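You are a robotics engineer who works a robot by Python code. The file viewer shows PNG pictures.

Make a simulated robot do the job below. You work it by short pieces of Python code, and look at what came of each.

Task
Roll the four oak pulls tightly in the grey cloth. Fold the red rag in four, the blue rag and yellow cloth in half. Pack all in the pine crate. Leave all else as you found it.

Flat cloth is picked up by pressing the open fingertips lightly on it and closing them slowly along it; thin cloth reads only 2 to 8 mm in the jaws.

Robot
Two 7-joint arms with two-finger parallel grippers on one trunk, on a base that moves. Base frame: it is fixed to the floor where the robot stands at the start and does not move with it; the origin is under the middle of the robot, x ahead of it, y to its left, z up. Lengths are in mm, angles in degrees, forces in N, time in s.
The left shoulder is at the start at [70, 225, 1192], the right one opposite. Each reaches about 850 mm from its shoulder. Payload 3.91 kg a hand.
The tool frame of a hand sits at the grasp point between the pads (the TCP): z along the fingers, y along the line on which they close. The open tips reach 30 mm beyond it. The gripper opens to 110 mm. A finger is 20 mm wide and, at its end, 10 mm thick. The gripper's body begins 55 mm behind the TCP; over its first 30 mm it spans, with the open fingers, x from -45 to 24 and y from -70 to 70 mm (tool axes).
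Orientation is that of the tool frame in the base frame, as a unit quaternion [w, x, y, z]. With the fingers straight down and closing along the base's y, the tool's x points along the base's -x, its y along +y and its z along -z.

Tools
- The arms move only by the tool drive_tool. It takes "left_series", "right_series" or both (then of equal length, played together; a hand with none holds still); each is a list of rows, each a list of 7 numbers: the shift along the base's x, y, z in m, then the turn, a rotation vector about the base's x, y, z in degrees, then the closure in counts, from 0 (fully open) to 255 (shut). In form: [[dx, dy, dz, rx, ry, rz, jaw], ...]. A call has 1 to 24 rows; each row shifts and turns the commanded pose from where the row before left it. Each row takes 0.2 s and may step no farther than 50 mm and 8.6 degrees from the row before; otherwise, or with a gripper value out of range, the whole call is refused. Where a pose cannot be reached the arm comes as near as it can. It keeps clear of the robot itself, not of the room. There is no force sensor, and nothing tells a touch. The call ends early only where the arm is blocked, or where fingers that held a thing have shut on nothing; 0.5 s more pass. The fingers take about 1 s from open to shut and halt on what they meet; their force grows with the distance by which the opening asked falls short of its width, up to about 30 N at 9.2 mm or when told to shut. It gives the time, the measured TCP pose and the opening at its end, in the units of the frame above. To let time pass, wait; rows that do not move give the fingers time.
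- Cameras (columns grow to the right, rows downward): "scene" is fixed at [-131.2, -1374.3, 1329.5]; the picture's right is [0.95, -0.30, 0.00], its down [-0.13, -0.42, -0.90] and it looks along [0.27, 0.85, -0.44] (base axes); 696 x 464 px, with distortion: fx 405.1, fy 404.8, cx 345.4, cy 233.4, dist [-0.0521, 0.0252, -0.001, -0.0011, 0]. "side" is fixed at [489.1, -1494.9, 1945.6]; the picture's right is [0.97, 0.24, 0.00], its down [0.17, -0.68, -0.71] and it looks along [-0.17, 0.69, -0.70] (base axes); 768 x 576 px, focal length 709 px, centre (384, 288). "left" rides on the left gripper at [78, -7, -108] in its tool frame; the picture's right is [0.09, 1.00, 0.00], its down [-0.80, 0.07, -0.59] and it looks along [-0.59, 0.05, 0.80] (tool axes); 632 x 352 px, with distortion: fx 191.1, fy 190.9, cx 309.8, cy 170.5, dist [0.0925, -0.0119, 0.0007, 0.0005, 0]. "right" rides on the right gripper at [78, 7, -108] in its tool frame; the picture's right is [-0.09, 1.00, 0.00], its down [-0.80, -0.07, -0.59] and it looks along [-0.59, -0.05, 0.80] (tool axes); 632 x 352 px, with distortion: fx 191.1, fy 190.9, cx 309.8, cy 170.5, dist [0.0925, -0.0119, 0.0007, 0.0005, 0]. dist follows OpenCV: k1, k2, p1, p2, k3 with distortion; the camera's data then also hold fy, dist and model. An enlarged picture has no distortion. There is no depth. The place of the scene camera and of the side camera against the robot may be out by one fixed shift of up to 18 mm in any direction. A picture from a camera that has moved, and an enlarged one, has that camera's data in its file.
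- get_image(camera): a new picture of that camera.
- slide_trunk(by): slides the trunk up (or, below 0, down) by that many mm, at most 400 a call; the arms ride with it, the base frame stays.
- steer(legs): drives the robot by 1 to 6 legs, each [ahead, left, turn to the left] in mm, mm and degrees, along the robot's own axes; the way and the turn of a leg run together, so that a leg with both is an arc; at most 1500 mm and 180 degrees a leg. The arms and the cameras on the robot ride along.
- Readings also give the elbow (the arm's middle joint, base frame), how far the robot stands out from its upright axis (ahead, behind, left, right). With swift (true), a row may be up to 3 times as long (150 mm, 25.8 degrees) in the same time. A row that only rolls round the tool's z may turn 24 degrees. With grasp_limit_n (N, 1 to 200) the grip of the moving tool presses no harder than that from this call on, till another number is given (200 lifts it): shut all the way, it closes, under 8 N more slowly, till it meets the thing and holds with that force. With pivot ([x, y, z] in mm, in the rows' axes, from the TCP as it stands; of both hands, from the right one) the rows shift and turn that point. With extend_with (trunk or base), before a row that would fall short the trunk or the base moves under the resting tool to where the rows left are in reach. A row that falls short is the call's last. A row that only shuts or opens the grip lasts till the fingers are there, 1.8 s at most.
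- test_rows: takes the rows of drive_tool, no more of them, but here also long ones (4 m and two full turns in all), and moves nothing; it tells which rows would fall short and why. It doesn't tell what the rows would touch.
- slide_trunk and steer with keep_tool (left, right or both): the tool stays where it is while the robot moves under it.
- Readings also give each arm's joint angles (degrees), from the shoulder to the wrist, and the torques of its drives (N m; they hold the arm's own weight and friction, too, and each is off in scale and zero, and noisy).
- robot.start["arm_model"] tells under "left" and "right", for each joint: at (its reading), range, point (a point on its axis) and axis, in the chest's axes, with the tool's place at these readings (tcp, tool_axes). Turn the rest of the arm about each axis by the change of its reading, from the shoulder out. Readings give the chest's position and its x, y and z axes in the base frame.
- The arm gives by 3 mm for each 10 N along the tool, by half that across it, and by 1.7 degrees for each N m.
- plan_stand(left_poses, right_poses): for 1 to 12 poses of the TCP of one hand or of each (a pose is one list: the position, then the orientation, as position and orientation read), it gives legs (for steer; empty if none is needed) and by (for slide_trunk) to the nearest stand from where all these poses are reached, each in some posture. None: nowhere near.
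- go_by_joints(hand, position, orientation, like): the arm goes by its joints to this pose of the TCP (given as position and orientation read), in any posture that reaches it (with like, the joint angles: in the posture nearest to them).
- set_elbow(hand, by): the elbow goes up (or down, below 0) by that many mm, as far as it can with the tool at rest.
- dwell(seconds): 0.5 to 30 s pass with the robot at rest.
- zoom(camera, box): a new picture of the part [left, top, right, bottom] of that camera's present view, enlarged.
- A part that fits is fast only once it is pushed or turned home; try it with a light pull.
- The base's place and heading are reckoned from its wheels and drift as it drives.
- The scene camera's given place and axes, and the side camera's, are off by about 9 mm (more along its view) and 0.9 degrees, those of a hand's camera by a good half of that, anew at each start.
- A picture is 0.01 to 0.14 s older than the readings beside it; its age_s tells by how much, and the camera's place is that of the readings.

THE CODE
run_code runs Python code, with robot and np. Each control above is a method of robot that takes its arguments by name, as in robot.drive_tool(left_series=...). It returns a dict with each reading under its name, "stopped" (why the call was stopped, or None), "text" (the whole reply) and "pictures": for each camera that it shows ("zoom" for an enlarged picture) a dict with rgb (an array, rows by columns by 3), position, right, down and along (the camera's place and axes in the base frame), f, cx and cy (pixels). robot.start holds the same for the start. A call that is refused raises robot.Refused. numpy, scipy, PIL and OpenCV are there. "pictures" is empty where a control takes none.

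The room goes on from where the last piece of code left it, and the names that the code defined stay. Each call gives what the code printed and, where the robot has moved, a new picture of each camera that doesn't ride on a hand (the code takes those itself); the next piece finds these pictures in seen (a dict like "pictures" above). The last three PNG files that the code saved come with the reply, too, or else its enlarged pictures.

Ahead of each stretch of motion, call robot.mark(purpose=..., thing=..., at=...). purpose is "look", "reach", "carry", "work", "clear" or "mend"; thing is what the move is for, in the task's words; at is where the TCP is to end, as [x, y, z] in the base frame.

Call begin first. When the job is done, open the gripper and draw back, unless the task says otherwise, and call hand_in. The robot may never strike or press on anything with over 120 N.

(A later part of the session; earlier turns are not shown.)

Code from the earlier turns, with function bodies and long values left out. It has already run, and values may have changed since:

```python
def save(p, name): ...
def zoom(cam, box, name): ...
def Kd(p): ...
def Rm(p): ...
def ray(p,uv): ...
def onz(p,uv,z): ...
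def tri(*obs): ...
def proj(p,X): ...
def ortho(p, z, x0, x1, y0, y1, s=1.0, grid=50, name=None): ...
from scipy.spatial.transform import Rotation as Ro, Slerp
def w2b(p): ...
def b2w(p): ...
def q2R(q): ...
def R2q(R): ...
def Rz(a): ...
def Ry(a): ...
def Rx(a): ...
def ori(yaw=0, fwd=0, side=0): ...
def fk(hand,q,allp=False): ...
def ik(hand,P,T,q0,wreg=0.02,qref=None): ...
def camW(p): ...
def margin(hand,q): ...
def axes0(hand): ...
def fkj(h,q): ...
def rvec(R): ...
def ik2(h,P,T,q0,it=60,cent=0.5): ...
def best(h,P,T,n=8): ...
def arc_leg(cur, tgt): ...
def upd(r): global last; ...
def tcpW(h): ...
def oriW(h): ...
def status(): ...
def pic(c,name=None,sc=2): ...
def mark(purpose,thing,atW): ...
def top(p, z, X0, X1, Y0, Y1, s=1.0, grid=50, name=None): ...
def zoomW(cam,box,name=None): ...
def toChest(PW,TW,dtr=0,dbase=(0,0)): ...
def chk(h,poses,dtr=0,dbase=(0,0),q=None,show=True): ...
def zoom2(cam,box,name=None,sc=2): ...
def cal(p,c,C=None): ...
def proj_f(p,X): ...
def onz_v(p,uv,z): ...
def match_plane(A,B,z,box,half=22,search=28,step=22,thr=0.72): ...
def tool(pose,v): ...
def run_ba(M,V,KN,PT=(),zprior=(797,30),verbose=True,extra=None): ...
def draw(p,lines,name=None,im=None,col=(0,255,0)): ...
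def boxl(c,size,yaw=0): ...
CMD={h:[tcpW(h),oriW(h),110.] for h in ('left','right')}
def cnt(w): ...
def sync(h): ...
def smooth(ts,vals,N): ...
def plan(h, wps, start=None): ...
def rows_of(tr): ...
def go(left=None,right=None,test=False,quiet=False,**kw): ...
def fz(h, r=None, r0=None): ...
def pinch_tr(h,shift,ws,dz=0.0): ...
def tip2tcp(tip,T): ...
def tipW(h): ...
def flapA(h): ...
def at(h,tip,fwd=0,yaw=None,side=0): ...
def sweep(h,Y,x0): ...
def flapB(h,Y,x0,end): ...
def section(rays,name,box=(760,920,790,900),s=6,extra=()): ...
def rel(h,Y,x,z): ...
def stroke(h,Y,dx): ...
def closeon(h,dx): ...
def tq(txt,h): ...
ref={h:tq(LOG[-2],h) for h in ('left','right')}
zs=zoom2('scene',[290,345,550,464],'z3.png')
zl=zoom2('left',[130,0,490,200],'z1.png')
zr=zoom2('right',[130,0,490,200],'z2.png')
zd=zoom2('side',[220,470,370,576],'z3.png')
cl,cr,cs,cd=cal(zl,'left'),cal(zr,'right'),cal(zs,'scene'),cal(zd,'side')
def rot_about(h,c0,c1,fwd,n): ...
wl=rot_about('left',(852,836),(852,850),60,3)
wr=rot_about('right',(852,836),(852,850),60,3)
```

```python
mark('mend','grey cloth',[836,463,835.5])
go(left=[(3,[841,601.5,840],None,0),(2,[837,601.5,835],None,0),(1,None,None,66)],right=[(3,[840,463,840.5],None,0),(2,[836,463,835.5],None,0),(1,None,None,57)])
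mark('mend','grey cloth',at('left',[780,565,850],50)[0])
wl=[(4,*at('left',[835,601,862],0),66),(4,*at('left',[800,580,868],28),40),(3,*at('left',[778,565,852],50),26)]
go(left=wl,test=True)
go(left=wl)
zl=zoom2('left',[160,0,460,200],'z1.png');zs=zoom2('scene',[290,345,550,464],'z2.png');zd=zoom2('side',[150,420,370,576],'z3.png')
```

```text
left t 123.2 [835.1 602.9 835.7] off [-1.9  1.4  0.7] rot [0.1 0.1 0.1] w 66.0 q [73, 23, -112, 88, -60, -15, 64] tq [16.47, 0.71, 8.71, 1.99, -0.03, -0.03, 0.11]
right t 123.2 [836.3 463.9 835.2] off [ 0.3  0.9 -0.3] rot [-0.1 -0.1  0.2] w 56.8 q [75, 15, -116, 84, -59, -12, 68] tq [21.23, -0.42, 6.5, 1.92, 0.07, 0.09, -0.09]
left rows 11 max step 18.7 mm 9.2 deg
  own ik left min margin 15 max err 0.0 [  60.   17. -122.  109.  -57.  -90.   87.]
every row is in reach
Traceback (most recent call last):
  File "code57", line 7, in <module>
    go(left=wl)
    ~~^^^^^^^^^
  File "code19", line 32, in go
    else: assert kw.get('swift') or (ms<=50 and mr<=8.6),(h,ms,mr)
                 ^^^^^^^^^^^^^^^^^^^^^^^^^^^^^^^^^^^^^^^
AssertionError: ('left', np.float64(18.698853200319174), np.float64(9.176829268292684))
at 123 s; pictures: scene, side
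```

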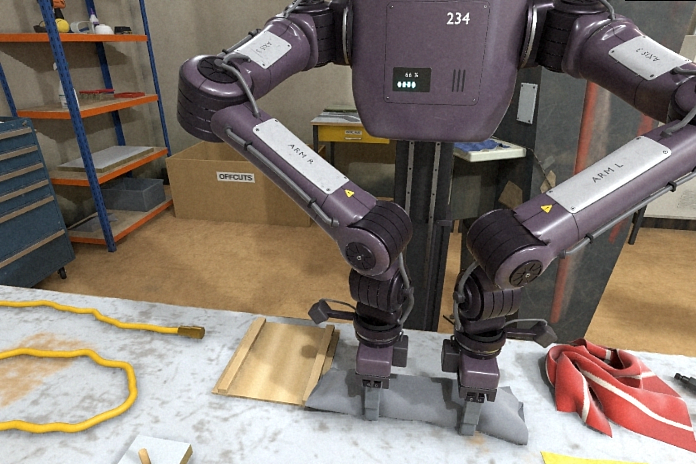

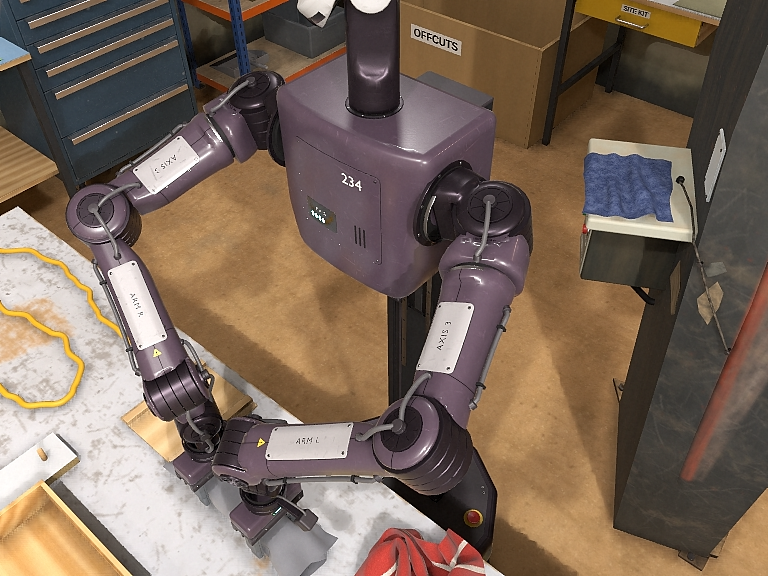

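```python
def plan(h,wps,start=None,k=1.0):
    P,T,w=CMD[h] if start is None else start;T0=T;ts=[0];Ps=[P];Rs=[np.zeros(3)];ws=[w]
    for n,p,t,ww in wps:
        P=P if p is None else np.array(p,float);T=T if t is None else t;w=w if ww is None else ww
        ts.append(ts[-1]+n);Ps.append(P);Rs.append(Ro.from_matrix(T@T0.T).as_rotvec());ws.append(w)
    N=int(np.ceil(ts[-1]*k-1e-9));ts=np.array(ts,float)*N/ts[-1]
    Pp=smooth(ts,Ps,N);Rr=smooth(ts,Rs,N);Wd=np.interp(np.arange(N+1),ts,ws)
    return [(Pp[i],Ro.from_rotvec(Rr[i]).as_matrix()@T0,Wd[i]) for i in range(N+1)]
_go=go
def go(left=None,right=None,**kw):
    k=1.0
    while True:
        a={h:({'tr':plan(h,w,k=k)} if not isinstance(w,dict) else w) for h,w in (('left',left),('right',right)) if w is not None}
        R=[np.array(rows_of(v['tr'])) for v in a.values()]
        if kw.get('swift') or k>2.5 or all(np.linalg.norm(r[:,:3],axis=1).max()<=0.0495 and np.linalg.norm(r[:,3:6],axis=1).max()<=8.5 for r in R): break
        k+=0.04
    return _go(**a,**kw)
go(left=wl)
zl=zoom2('left',[160,0,460,200],'z1.png');zs=zoom2('scene',[290,345,550,464],'z2.png');zd=zoom2('side',[150,420,370,576],'z3.png')
```

```text
left t 126.4 [752.8 566.9 871.7] off [-2.2  1.9  0.4] rot [-0.1 -0.1 -0.3] w 36.0 q [57, 16, -120, 108, -69, -92, 98] tq [10.81, -1.32, 6.01, 5.03, -0.13, -0.78, 0.1]
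at 127 s; pictures: scene, side, z1.png, z2.png, z3.png
```

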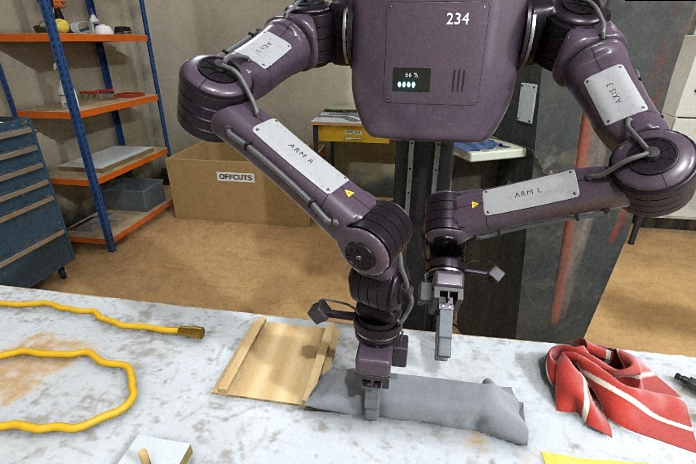

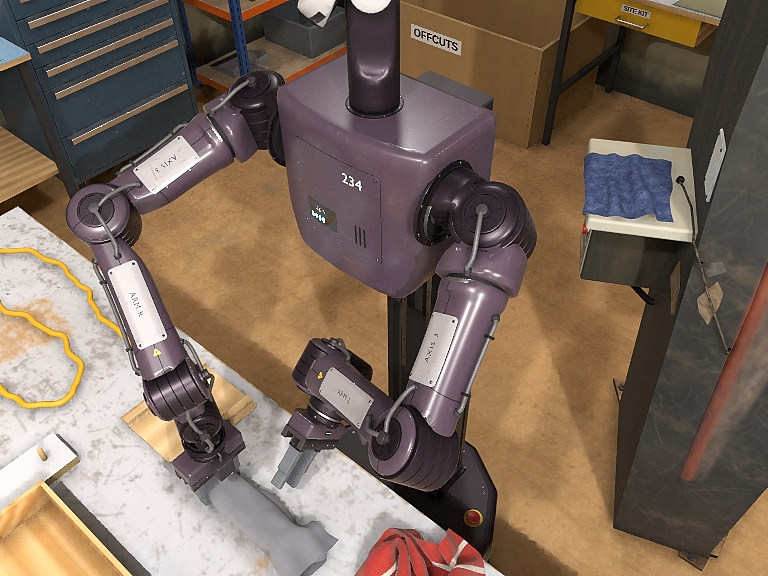

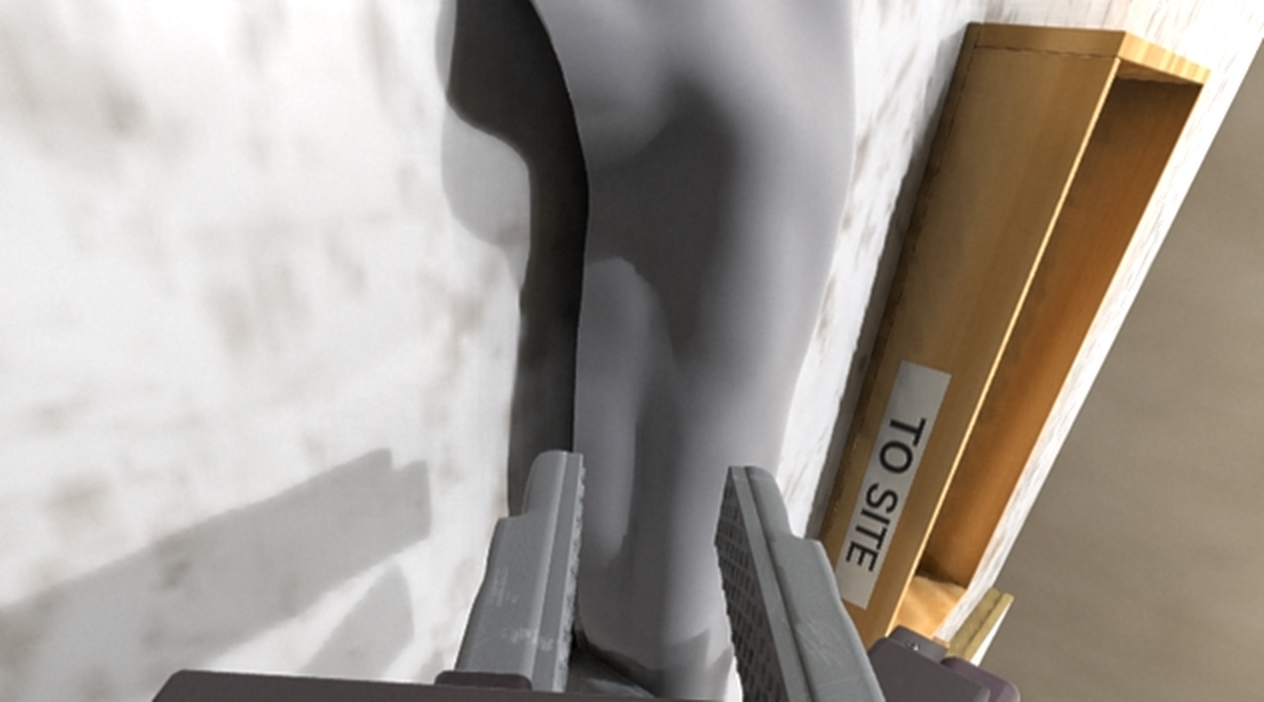

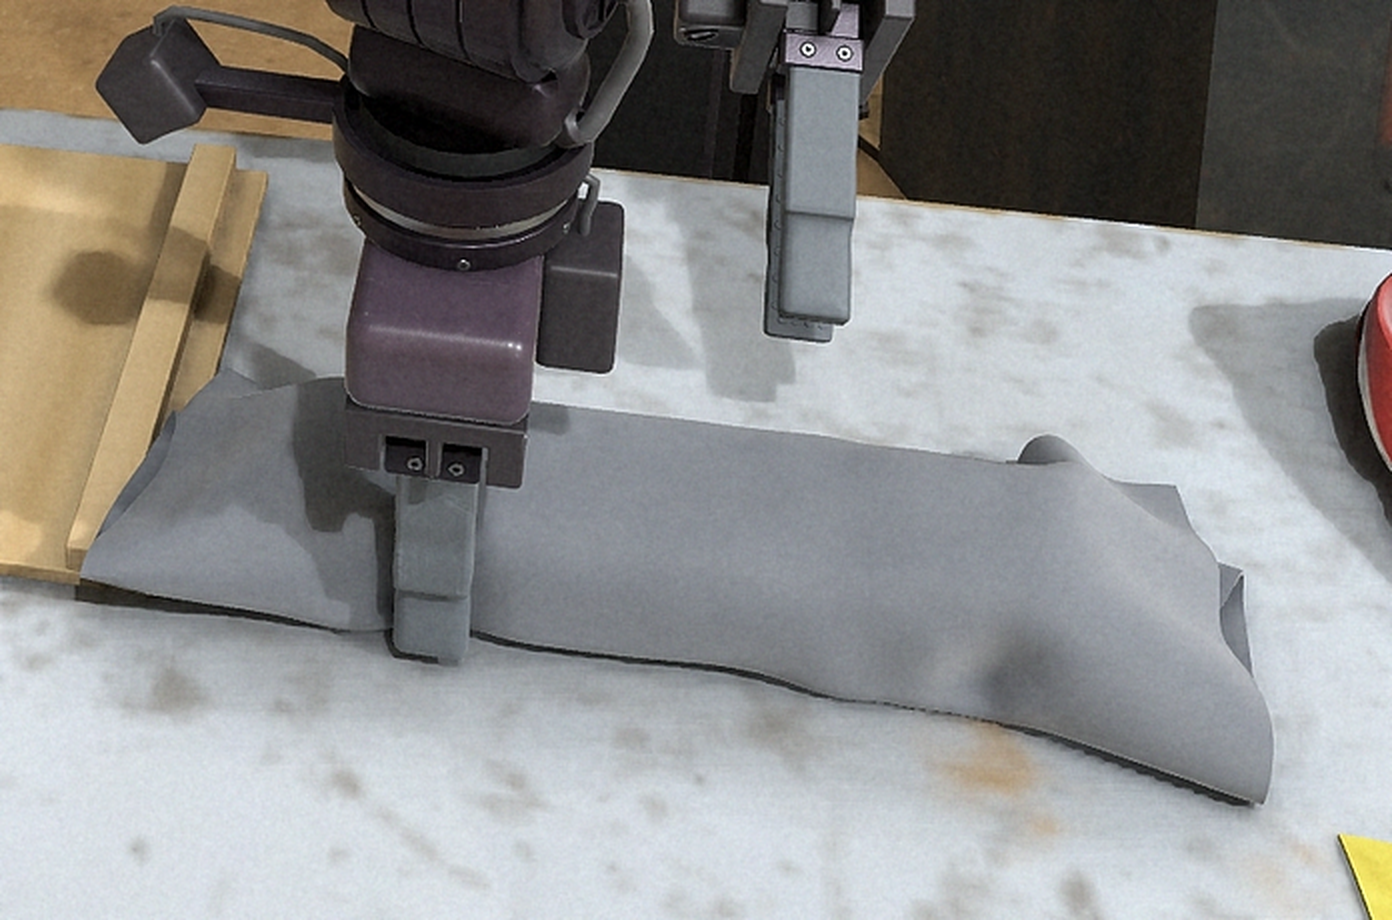

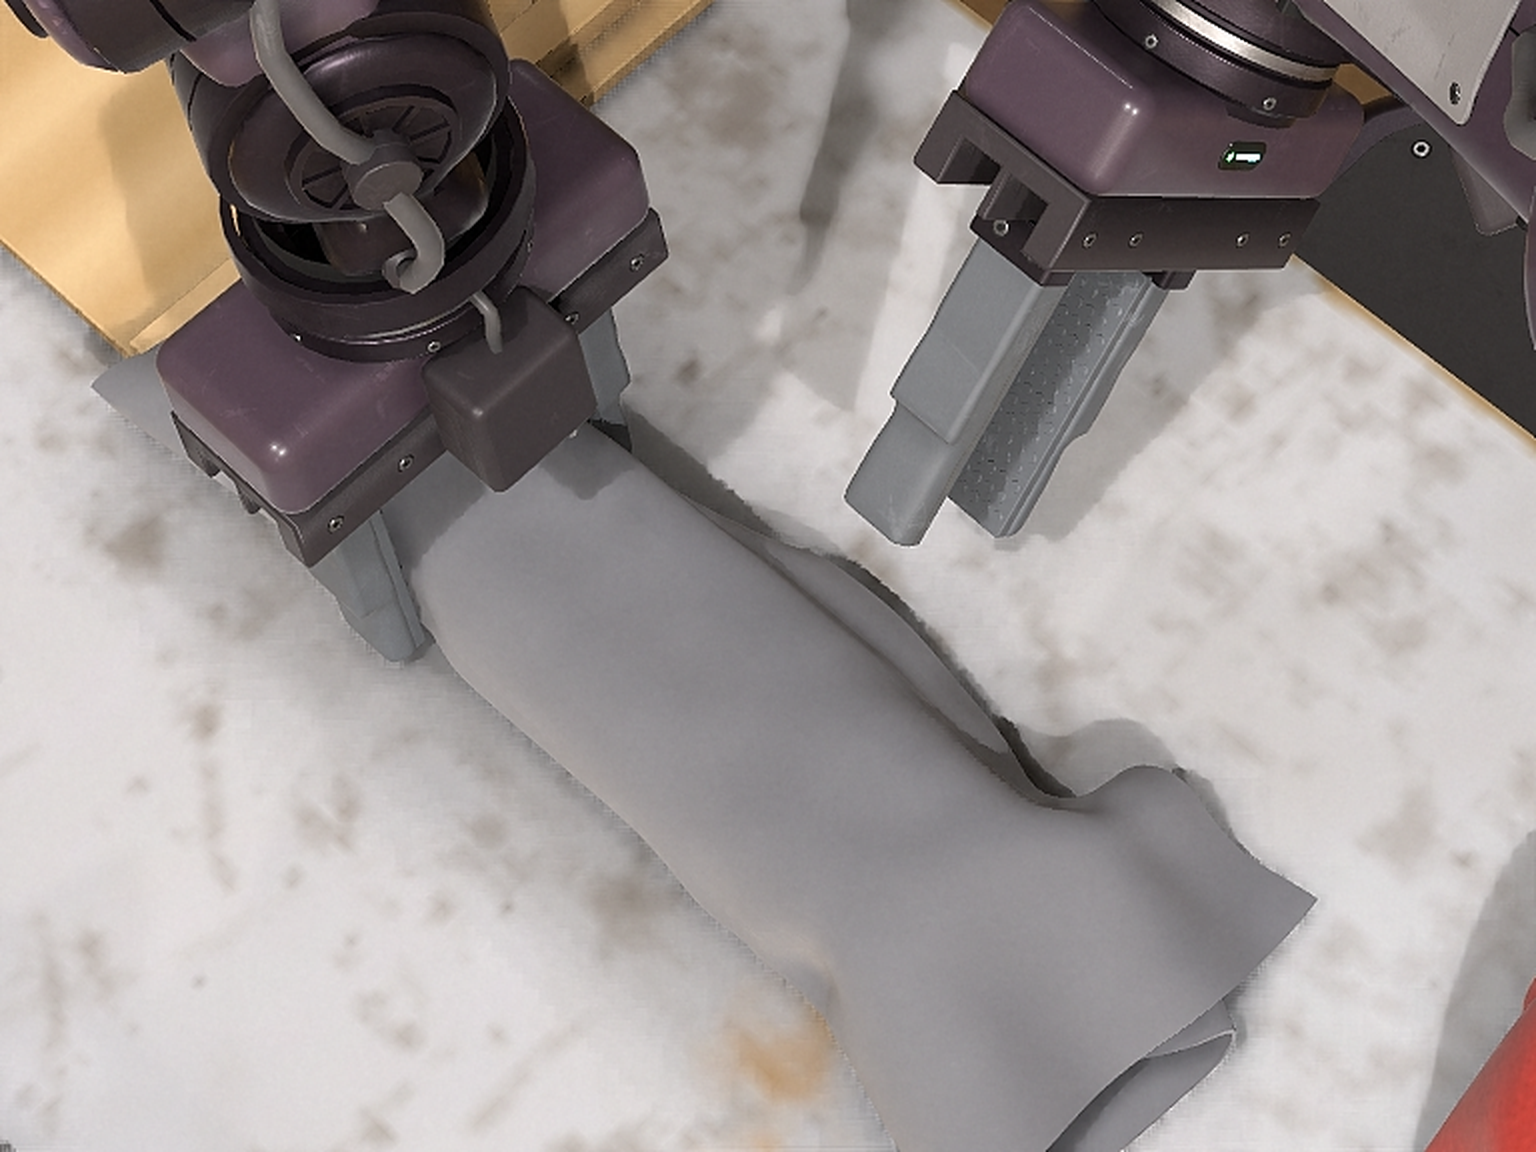

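```python
cl,cr,cs,cd=cal(zl,'left'),cal(zr,'right'),cal(zs,'scene'),cal(zd,'side')
section([(cl,(574,440),(255,0,0)),(cl,(640,440),(255,130,130)),(cl,(785,440),(255,0,0)),(cl,(512,440),(90,90,90)),(cs,(740,670),(0,150,0)),(cs,(760,430),(0,150,0)),(cd,(890,600),(200,0,200)),(cd,(860,645),(250,130,250)),(cd,(630,825),(200,0,200))],'o1.png',extra=[((816,801.5),(856,841.5))])
```

```text
(574, 440) Y at z820 566
(640, 440) Y at z820 557
(785, 440) Y at z820 528
(512, 440) Y at z820 572
(740, 670) Y at z820 548
(760, 430) Y at z820 555
(890, 600) Y at z820 560
(860, 645) Y at z820 563
(630, 825) Y at z820 556
at 127 s; pictures: o1.png
```

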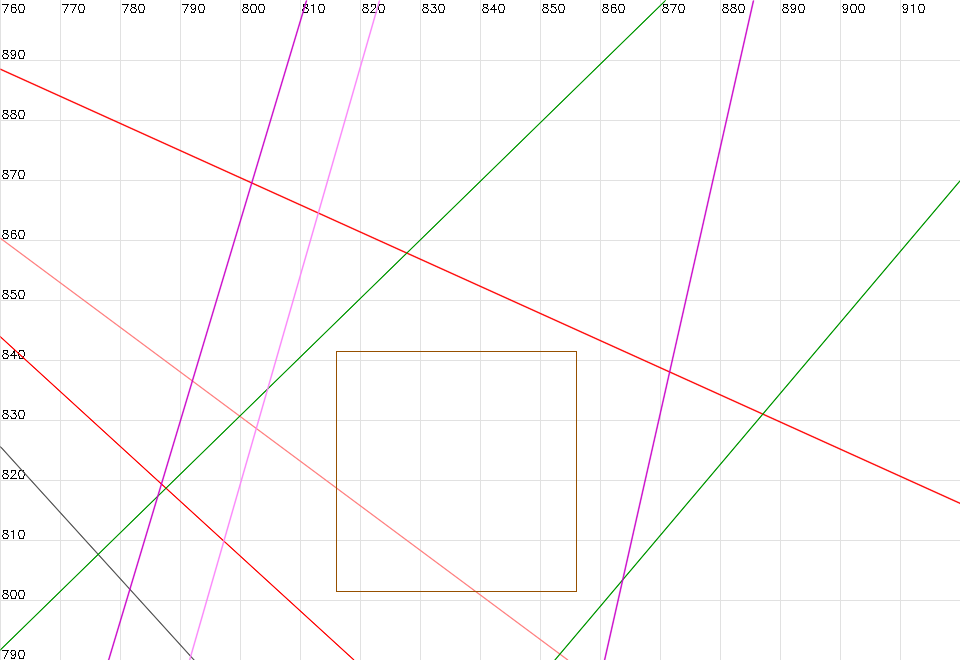

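```python
mark('work','grey cloth',[837,598,835])
go(left=[(4,*at('left',[812,585,872],22),60),(3,*at('left',[839,596.5,860],0),62),(5,*at('left',[839.5,596.5,805],0),62)])
zl=zoom2('left',[160,0,460,200],'z1.png');zs=zoom2('scene',[290,345,550,464],'z2.png')
wl=rot_about('left',(837,821),(880,850),60,3);wr=rot_about('right',(837,821),(880,850),60,3)
go(left=wl,right=wr,test=True)
```

```text
left t 129.8 [837.5 598.6 835. ] off [-2.   2.1  0. ] rot [-0.1 -0.  -0.2] w 63.2 q [72, 23, -111, 87, -61, -15, 64] tq [15.54, -0.14, 8.42, 1.22, 0.08, -0.19, 0.1]
left rows 9 max step 5.1 mm 7.9 deg
right rows 9 max step 5.0 mm 7.9 deg
  own ik left min margin 0 max err 12.6 [  76.   13. -147.   99.    9.  -79.   47.]
  own ik right min margin 3 max err 0.0 [  75.   10. -144.   97.   -2.  -79.   55.]
every row is in reach
at 130 s; pictures: scene, side, z1.png, z2.png
```

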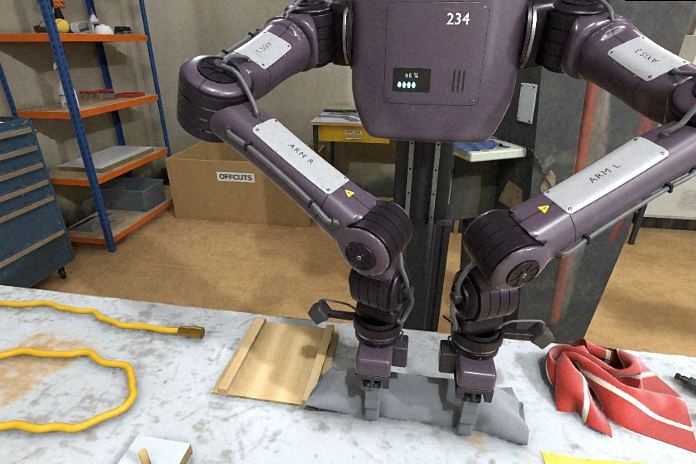

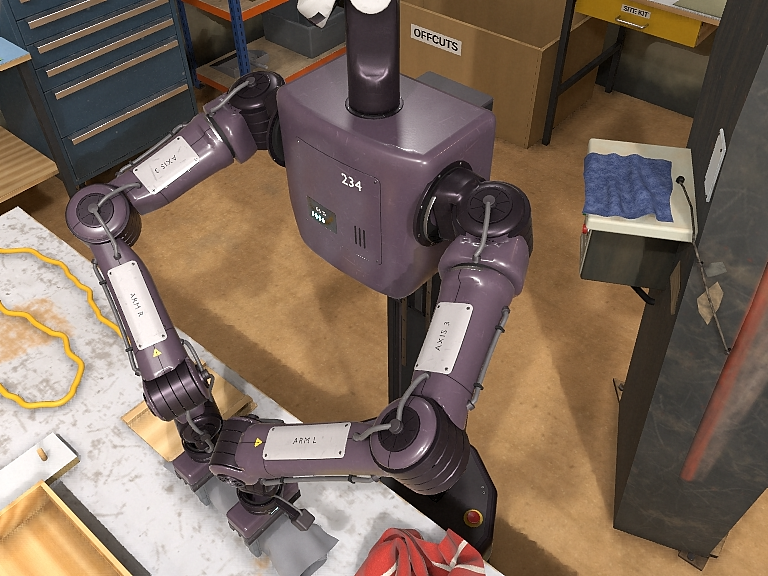

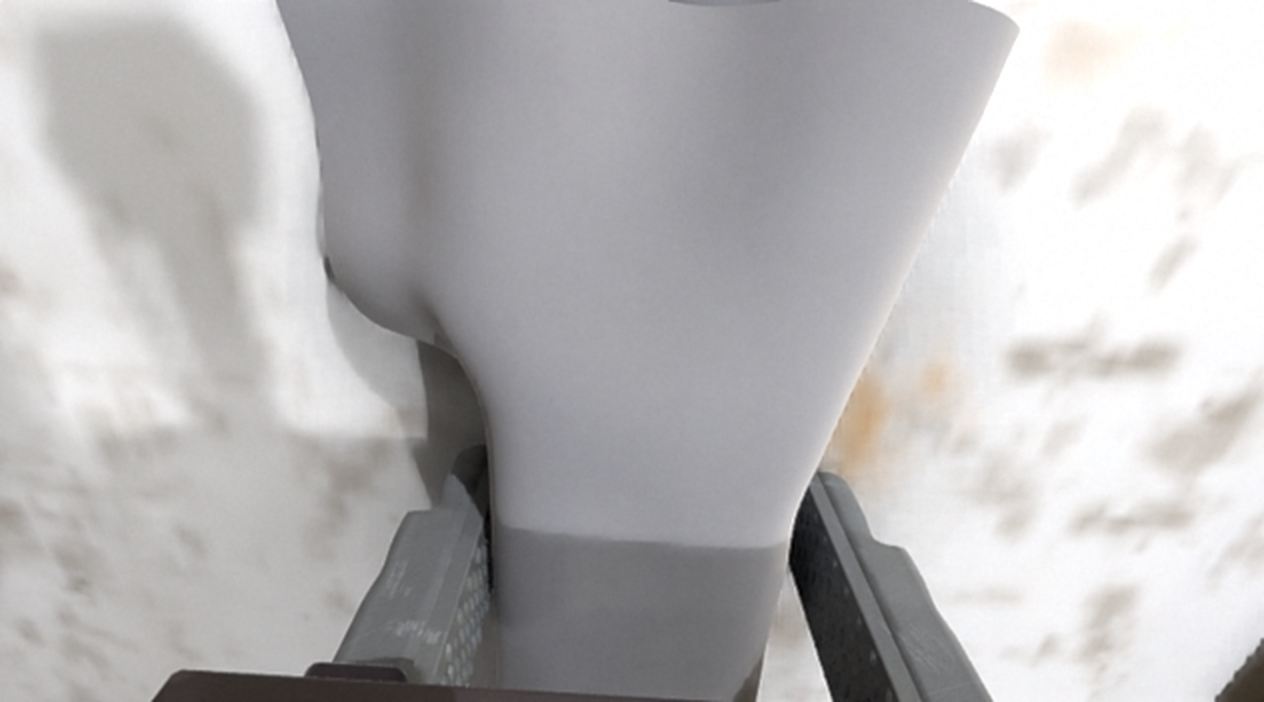

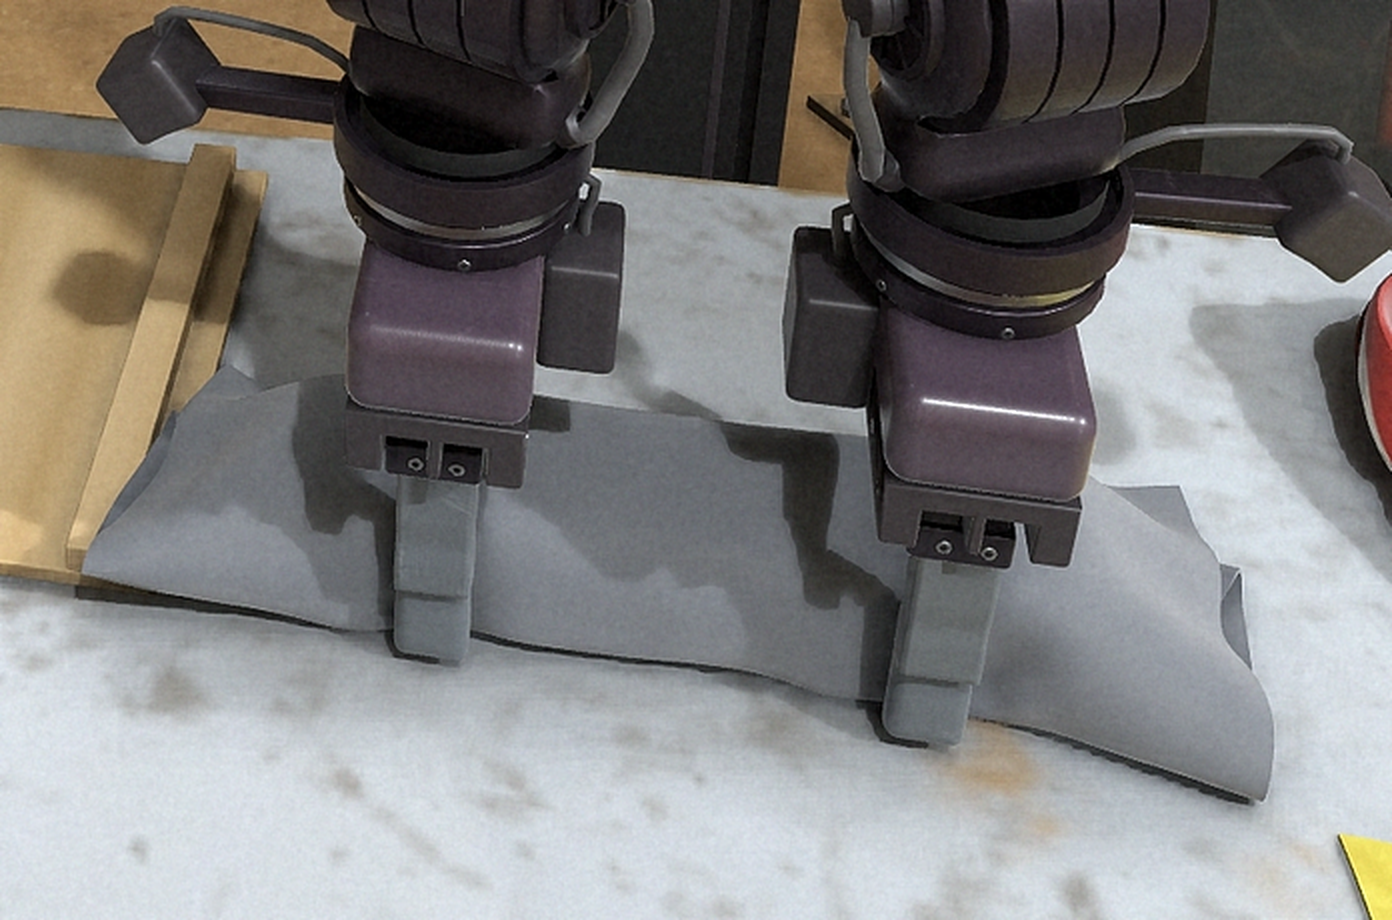

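```python
def rigid(h,c0,keys):
    # keys: (n, X, dY, z, fwd) of the roll's axis
    P,T,w=CMD[h];out=[]
    for n,X,dY,z,f in keys:
        R=Ry(-f);out.append((n,np.array([X,P[1]+dY,z])+R@(P-np.array([c0[0],P[1],c0[1]])),R@T,0))
    return out
keys=[(3,837,0,850,6),(4,836,-45,876,32),(4,830,-85,866,56),(3,828,-85,843.5,60)]
wl=rigid('left',(837,821.5),keys);wr=rigid('right',(837,821.5),keys)
go(left=wl,right=wr,test=True)
print(chk('right',[at('right',[828-8,443,843-14],-30)]))
```

```text
left rows 14 max step 16.2 mm 7.6 deg
right rows 14 max step 16.0 mm 7.6 deg
  own ik left min margin 16 max err 0.0 [  64.    3. -131.   92.  -39.  -87.   79.]
  own ik right min margin 0 max err 169.5 [  78.    4. -147.  104.  -47.  -85.  112.]
every row is in reach
right [835. 443. 855.] err 0 worst 0 margin 9 [  75.    3. -121.   53.  -75.   30.   49.] elbow [ 355. -220.  -83.]
[  75.49509995    2.83626335 -120.79422854   52.76744818  -75.14091167
   30.10464098   49.12713974]
at 130 s; pictures: scene, side
```

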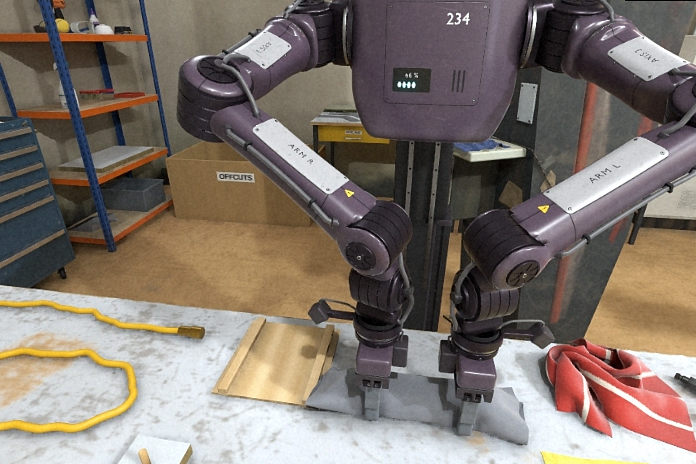

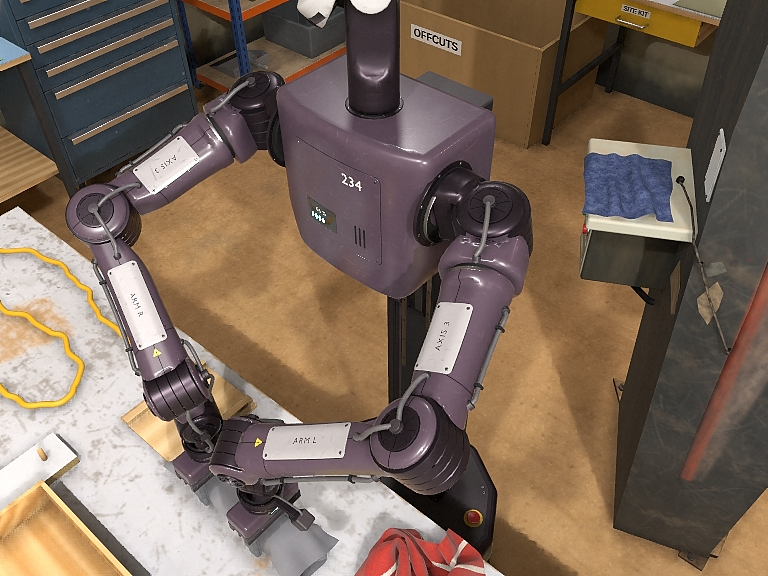

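```python
keys=[(3,838,0,850,5),(5,840,-45,874,31),(5,834,-84,866,54),(3,831,-84,846,58)]
mark('work','grey cloth',[819,379,853])
go(left=[(1,None,None,0)],right=[(1,None,None,0)],grasp_limit_n=8)
wl=rigid('left',(837,821.5),keys);wr=rigid('right',(837,821.5),keys)
go(left=wl,right=wr)
zl=zoom2('left',[130,0,490,200],'z1.png');zs=zoom2('scene',[240,330,520,464],'z2.png');zd=zoom2('side',[110,390,350,576],'z3.png')
```

```text
left t 131.8 [837.1 598.2 835.4] off [-2.4  1.7  0.4] rot [ 0.  -0.1 -0.2] w 44.4 q [72, 23, -111, 87, -61, -15, 64] tq [16.64, -0.31, 8.85, 1.22, 0.06, -0.14, 0.06]
right t 131.8 [836.5 464.  835.5] off [0.5 1.  0. ] rot [-0.1 -0.   0.1] w 44.0 q [75, 15, -116, 84, -59, -12, 68] tq [21.41, -0.05, 6.3, 2.18, 0.05, 0.07, -0.07]
left t 136.6 [818.3 513.9 855.9] off [-2.6  1.4  0.6] rot [-0.3  0.   0.1] w 40.4 q [65, 2, -129, 92, -52, -85, 92] tq [11.93, -2.23, 6.19, 3.7, -0.14, -0.57, -0.08]
right t 136.6 [819.9 379.3 858.6] off [1.3 0.3 6. ] rot [-0.7 -0.6  0.1] w 42.8 q [58, 27, -146, 100, 78, -66, -25] tq [5.51, 1.09, 0.07, 4.13, -0.87, -0.86, 0.5]
at 137 s; pictures: scene, side, z1.png, z2.png, z3.png
```

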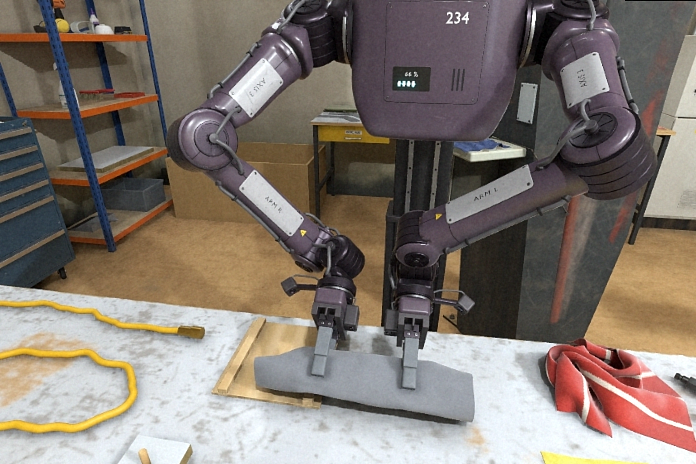

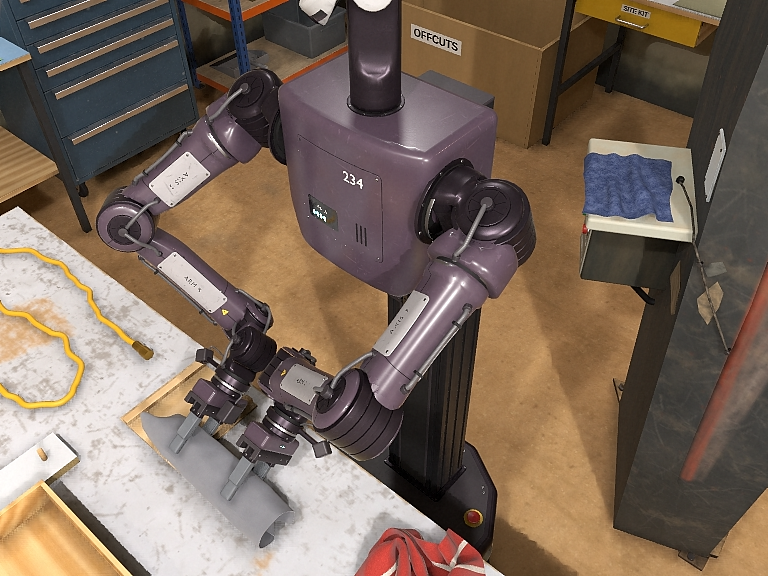

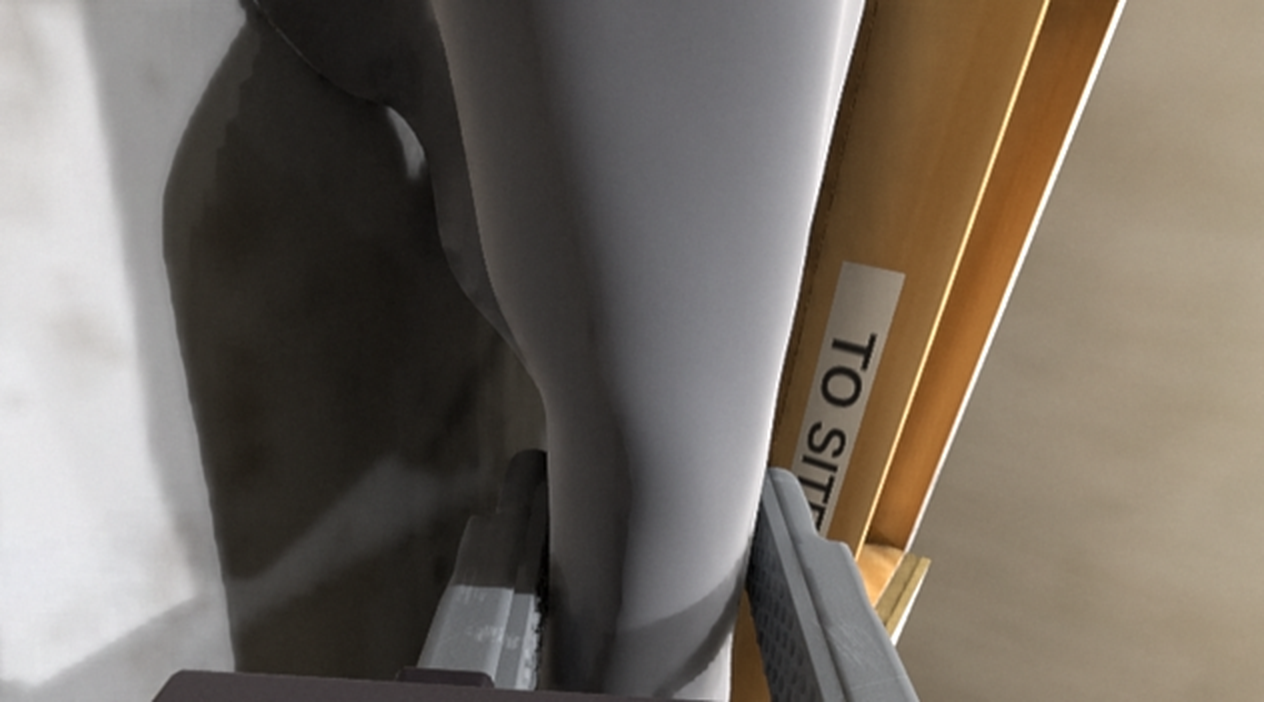

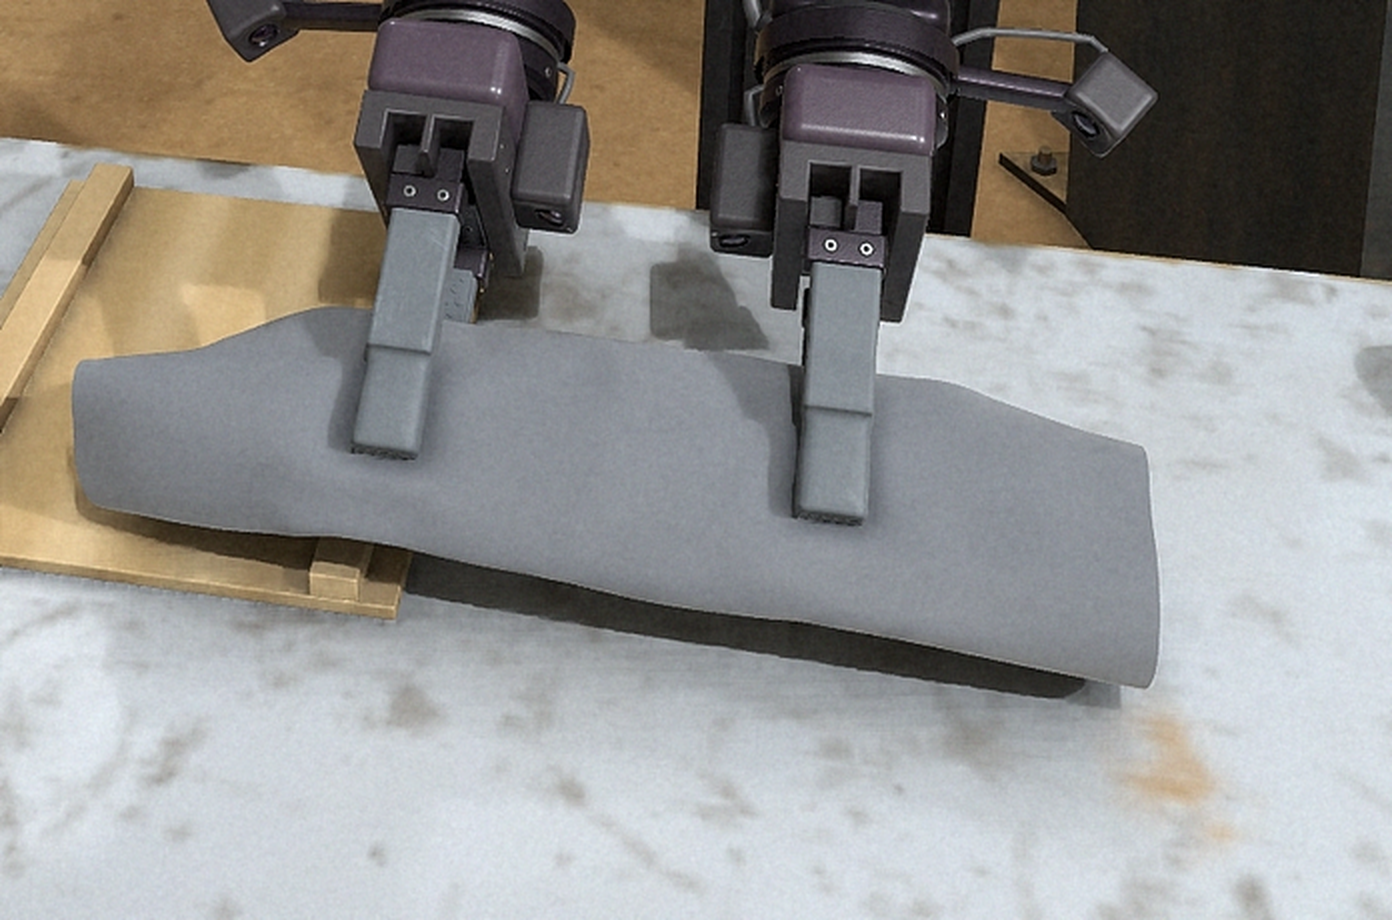

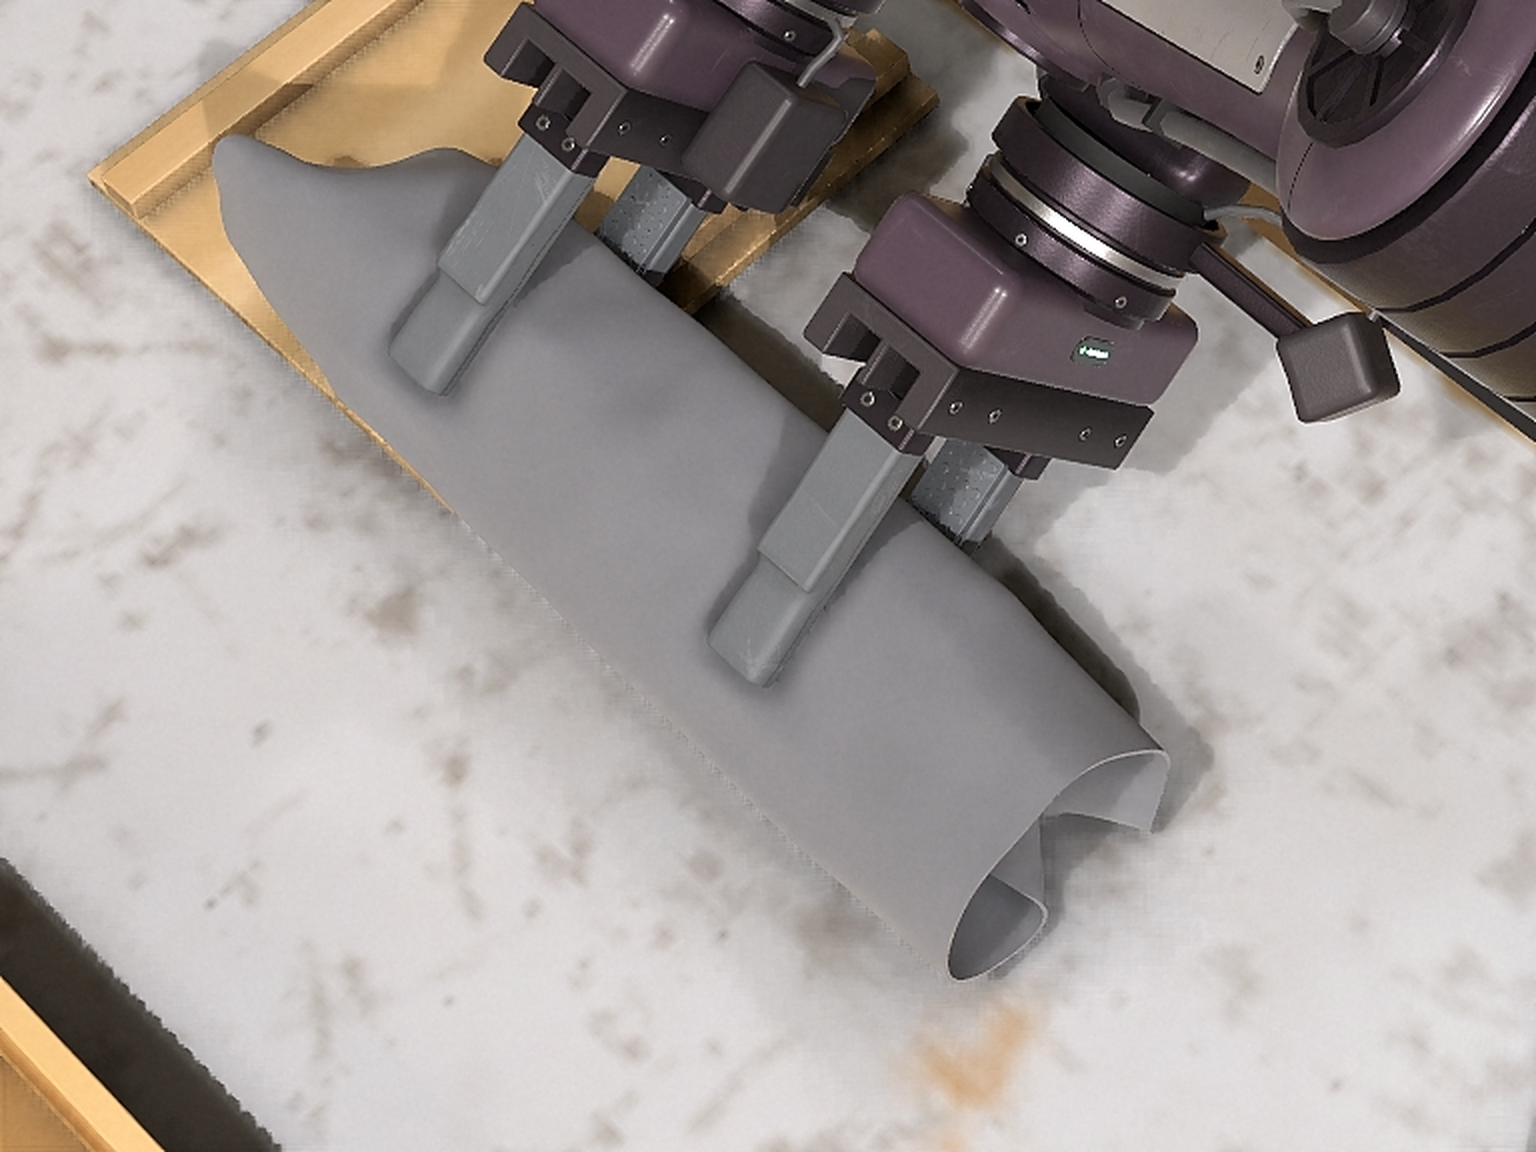

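```python
mark('mend','grey cloth',CMD['right'][0]+[0,0,9])
go(left=[(2,CMD['left'][0]+[2,0,7],None,0)],right=[(2,CMD['right'][0]+[0,0,9],None,0)])
zl=zoom2('left',[130,0,490,200]);zr=zoom2('right',[130,0,490,200],'z1.png');zs=zoom2('scene',[240,330,520,464],'z2.png');zd=zoom2('side',[110,390,350,576],'z3.png')
print(tipW('left'),tipW('right'))
```

```text
left t 138.1 [820.6 513.6 862.2] off [-2.3  1.1 -0.1] rot [-0.   0.2 -0.1] w 40.4 q [65, 3, -127, 94, -53, -85, 91] tq [13.44, -1.71, 7.92, 3.18, 0.13, -1.35, 0.13]
right t 138.1 [819.  378.9 861.5] off [ 0.4 -0.1 -0.1] rot [ 0.1 -0.  -0.1] w 43.2 q [56, 30, -143, 102, 78, -64, -28] tq [12.78, 0.82, 3.77, 5.75, 1.5, 0.54, -0.17]
[845.99449543 513.57756334 846.19401345] [844.40898063 378.85627624 845.60471371]
at 138 s; pictures: scene, side, z1.png, z2.png, z3.png
```

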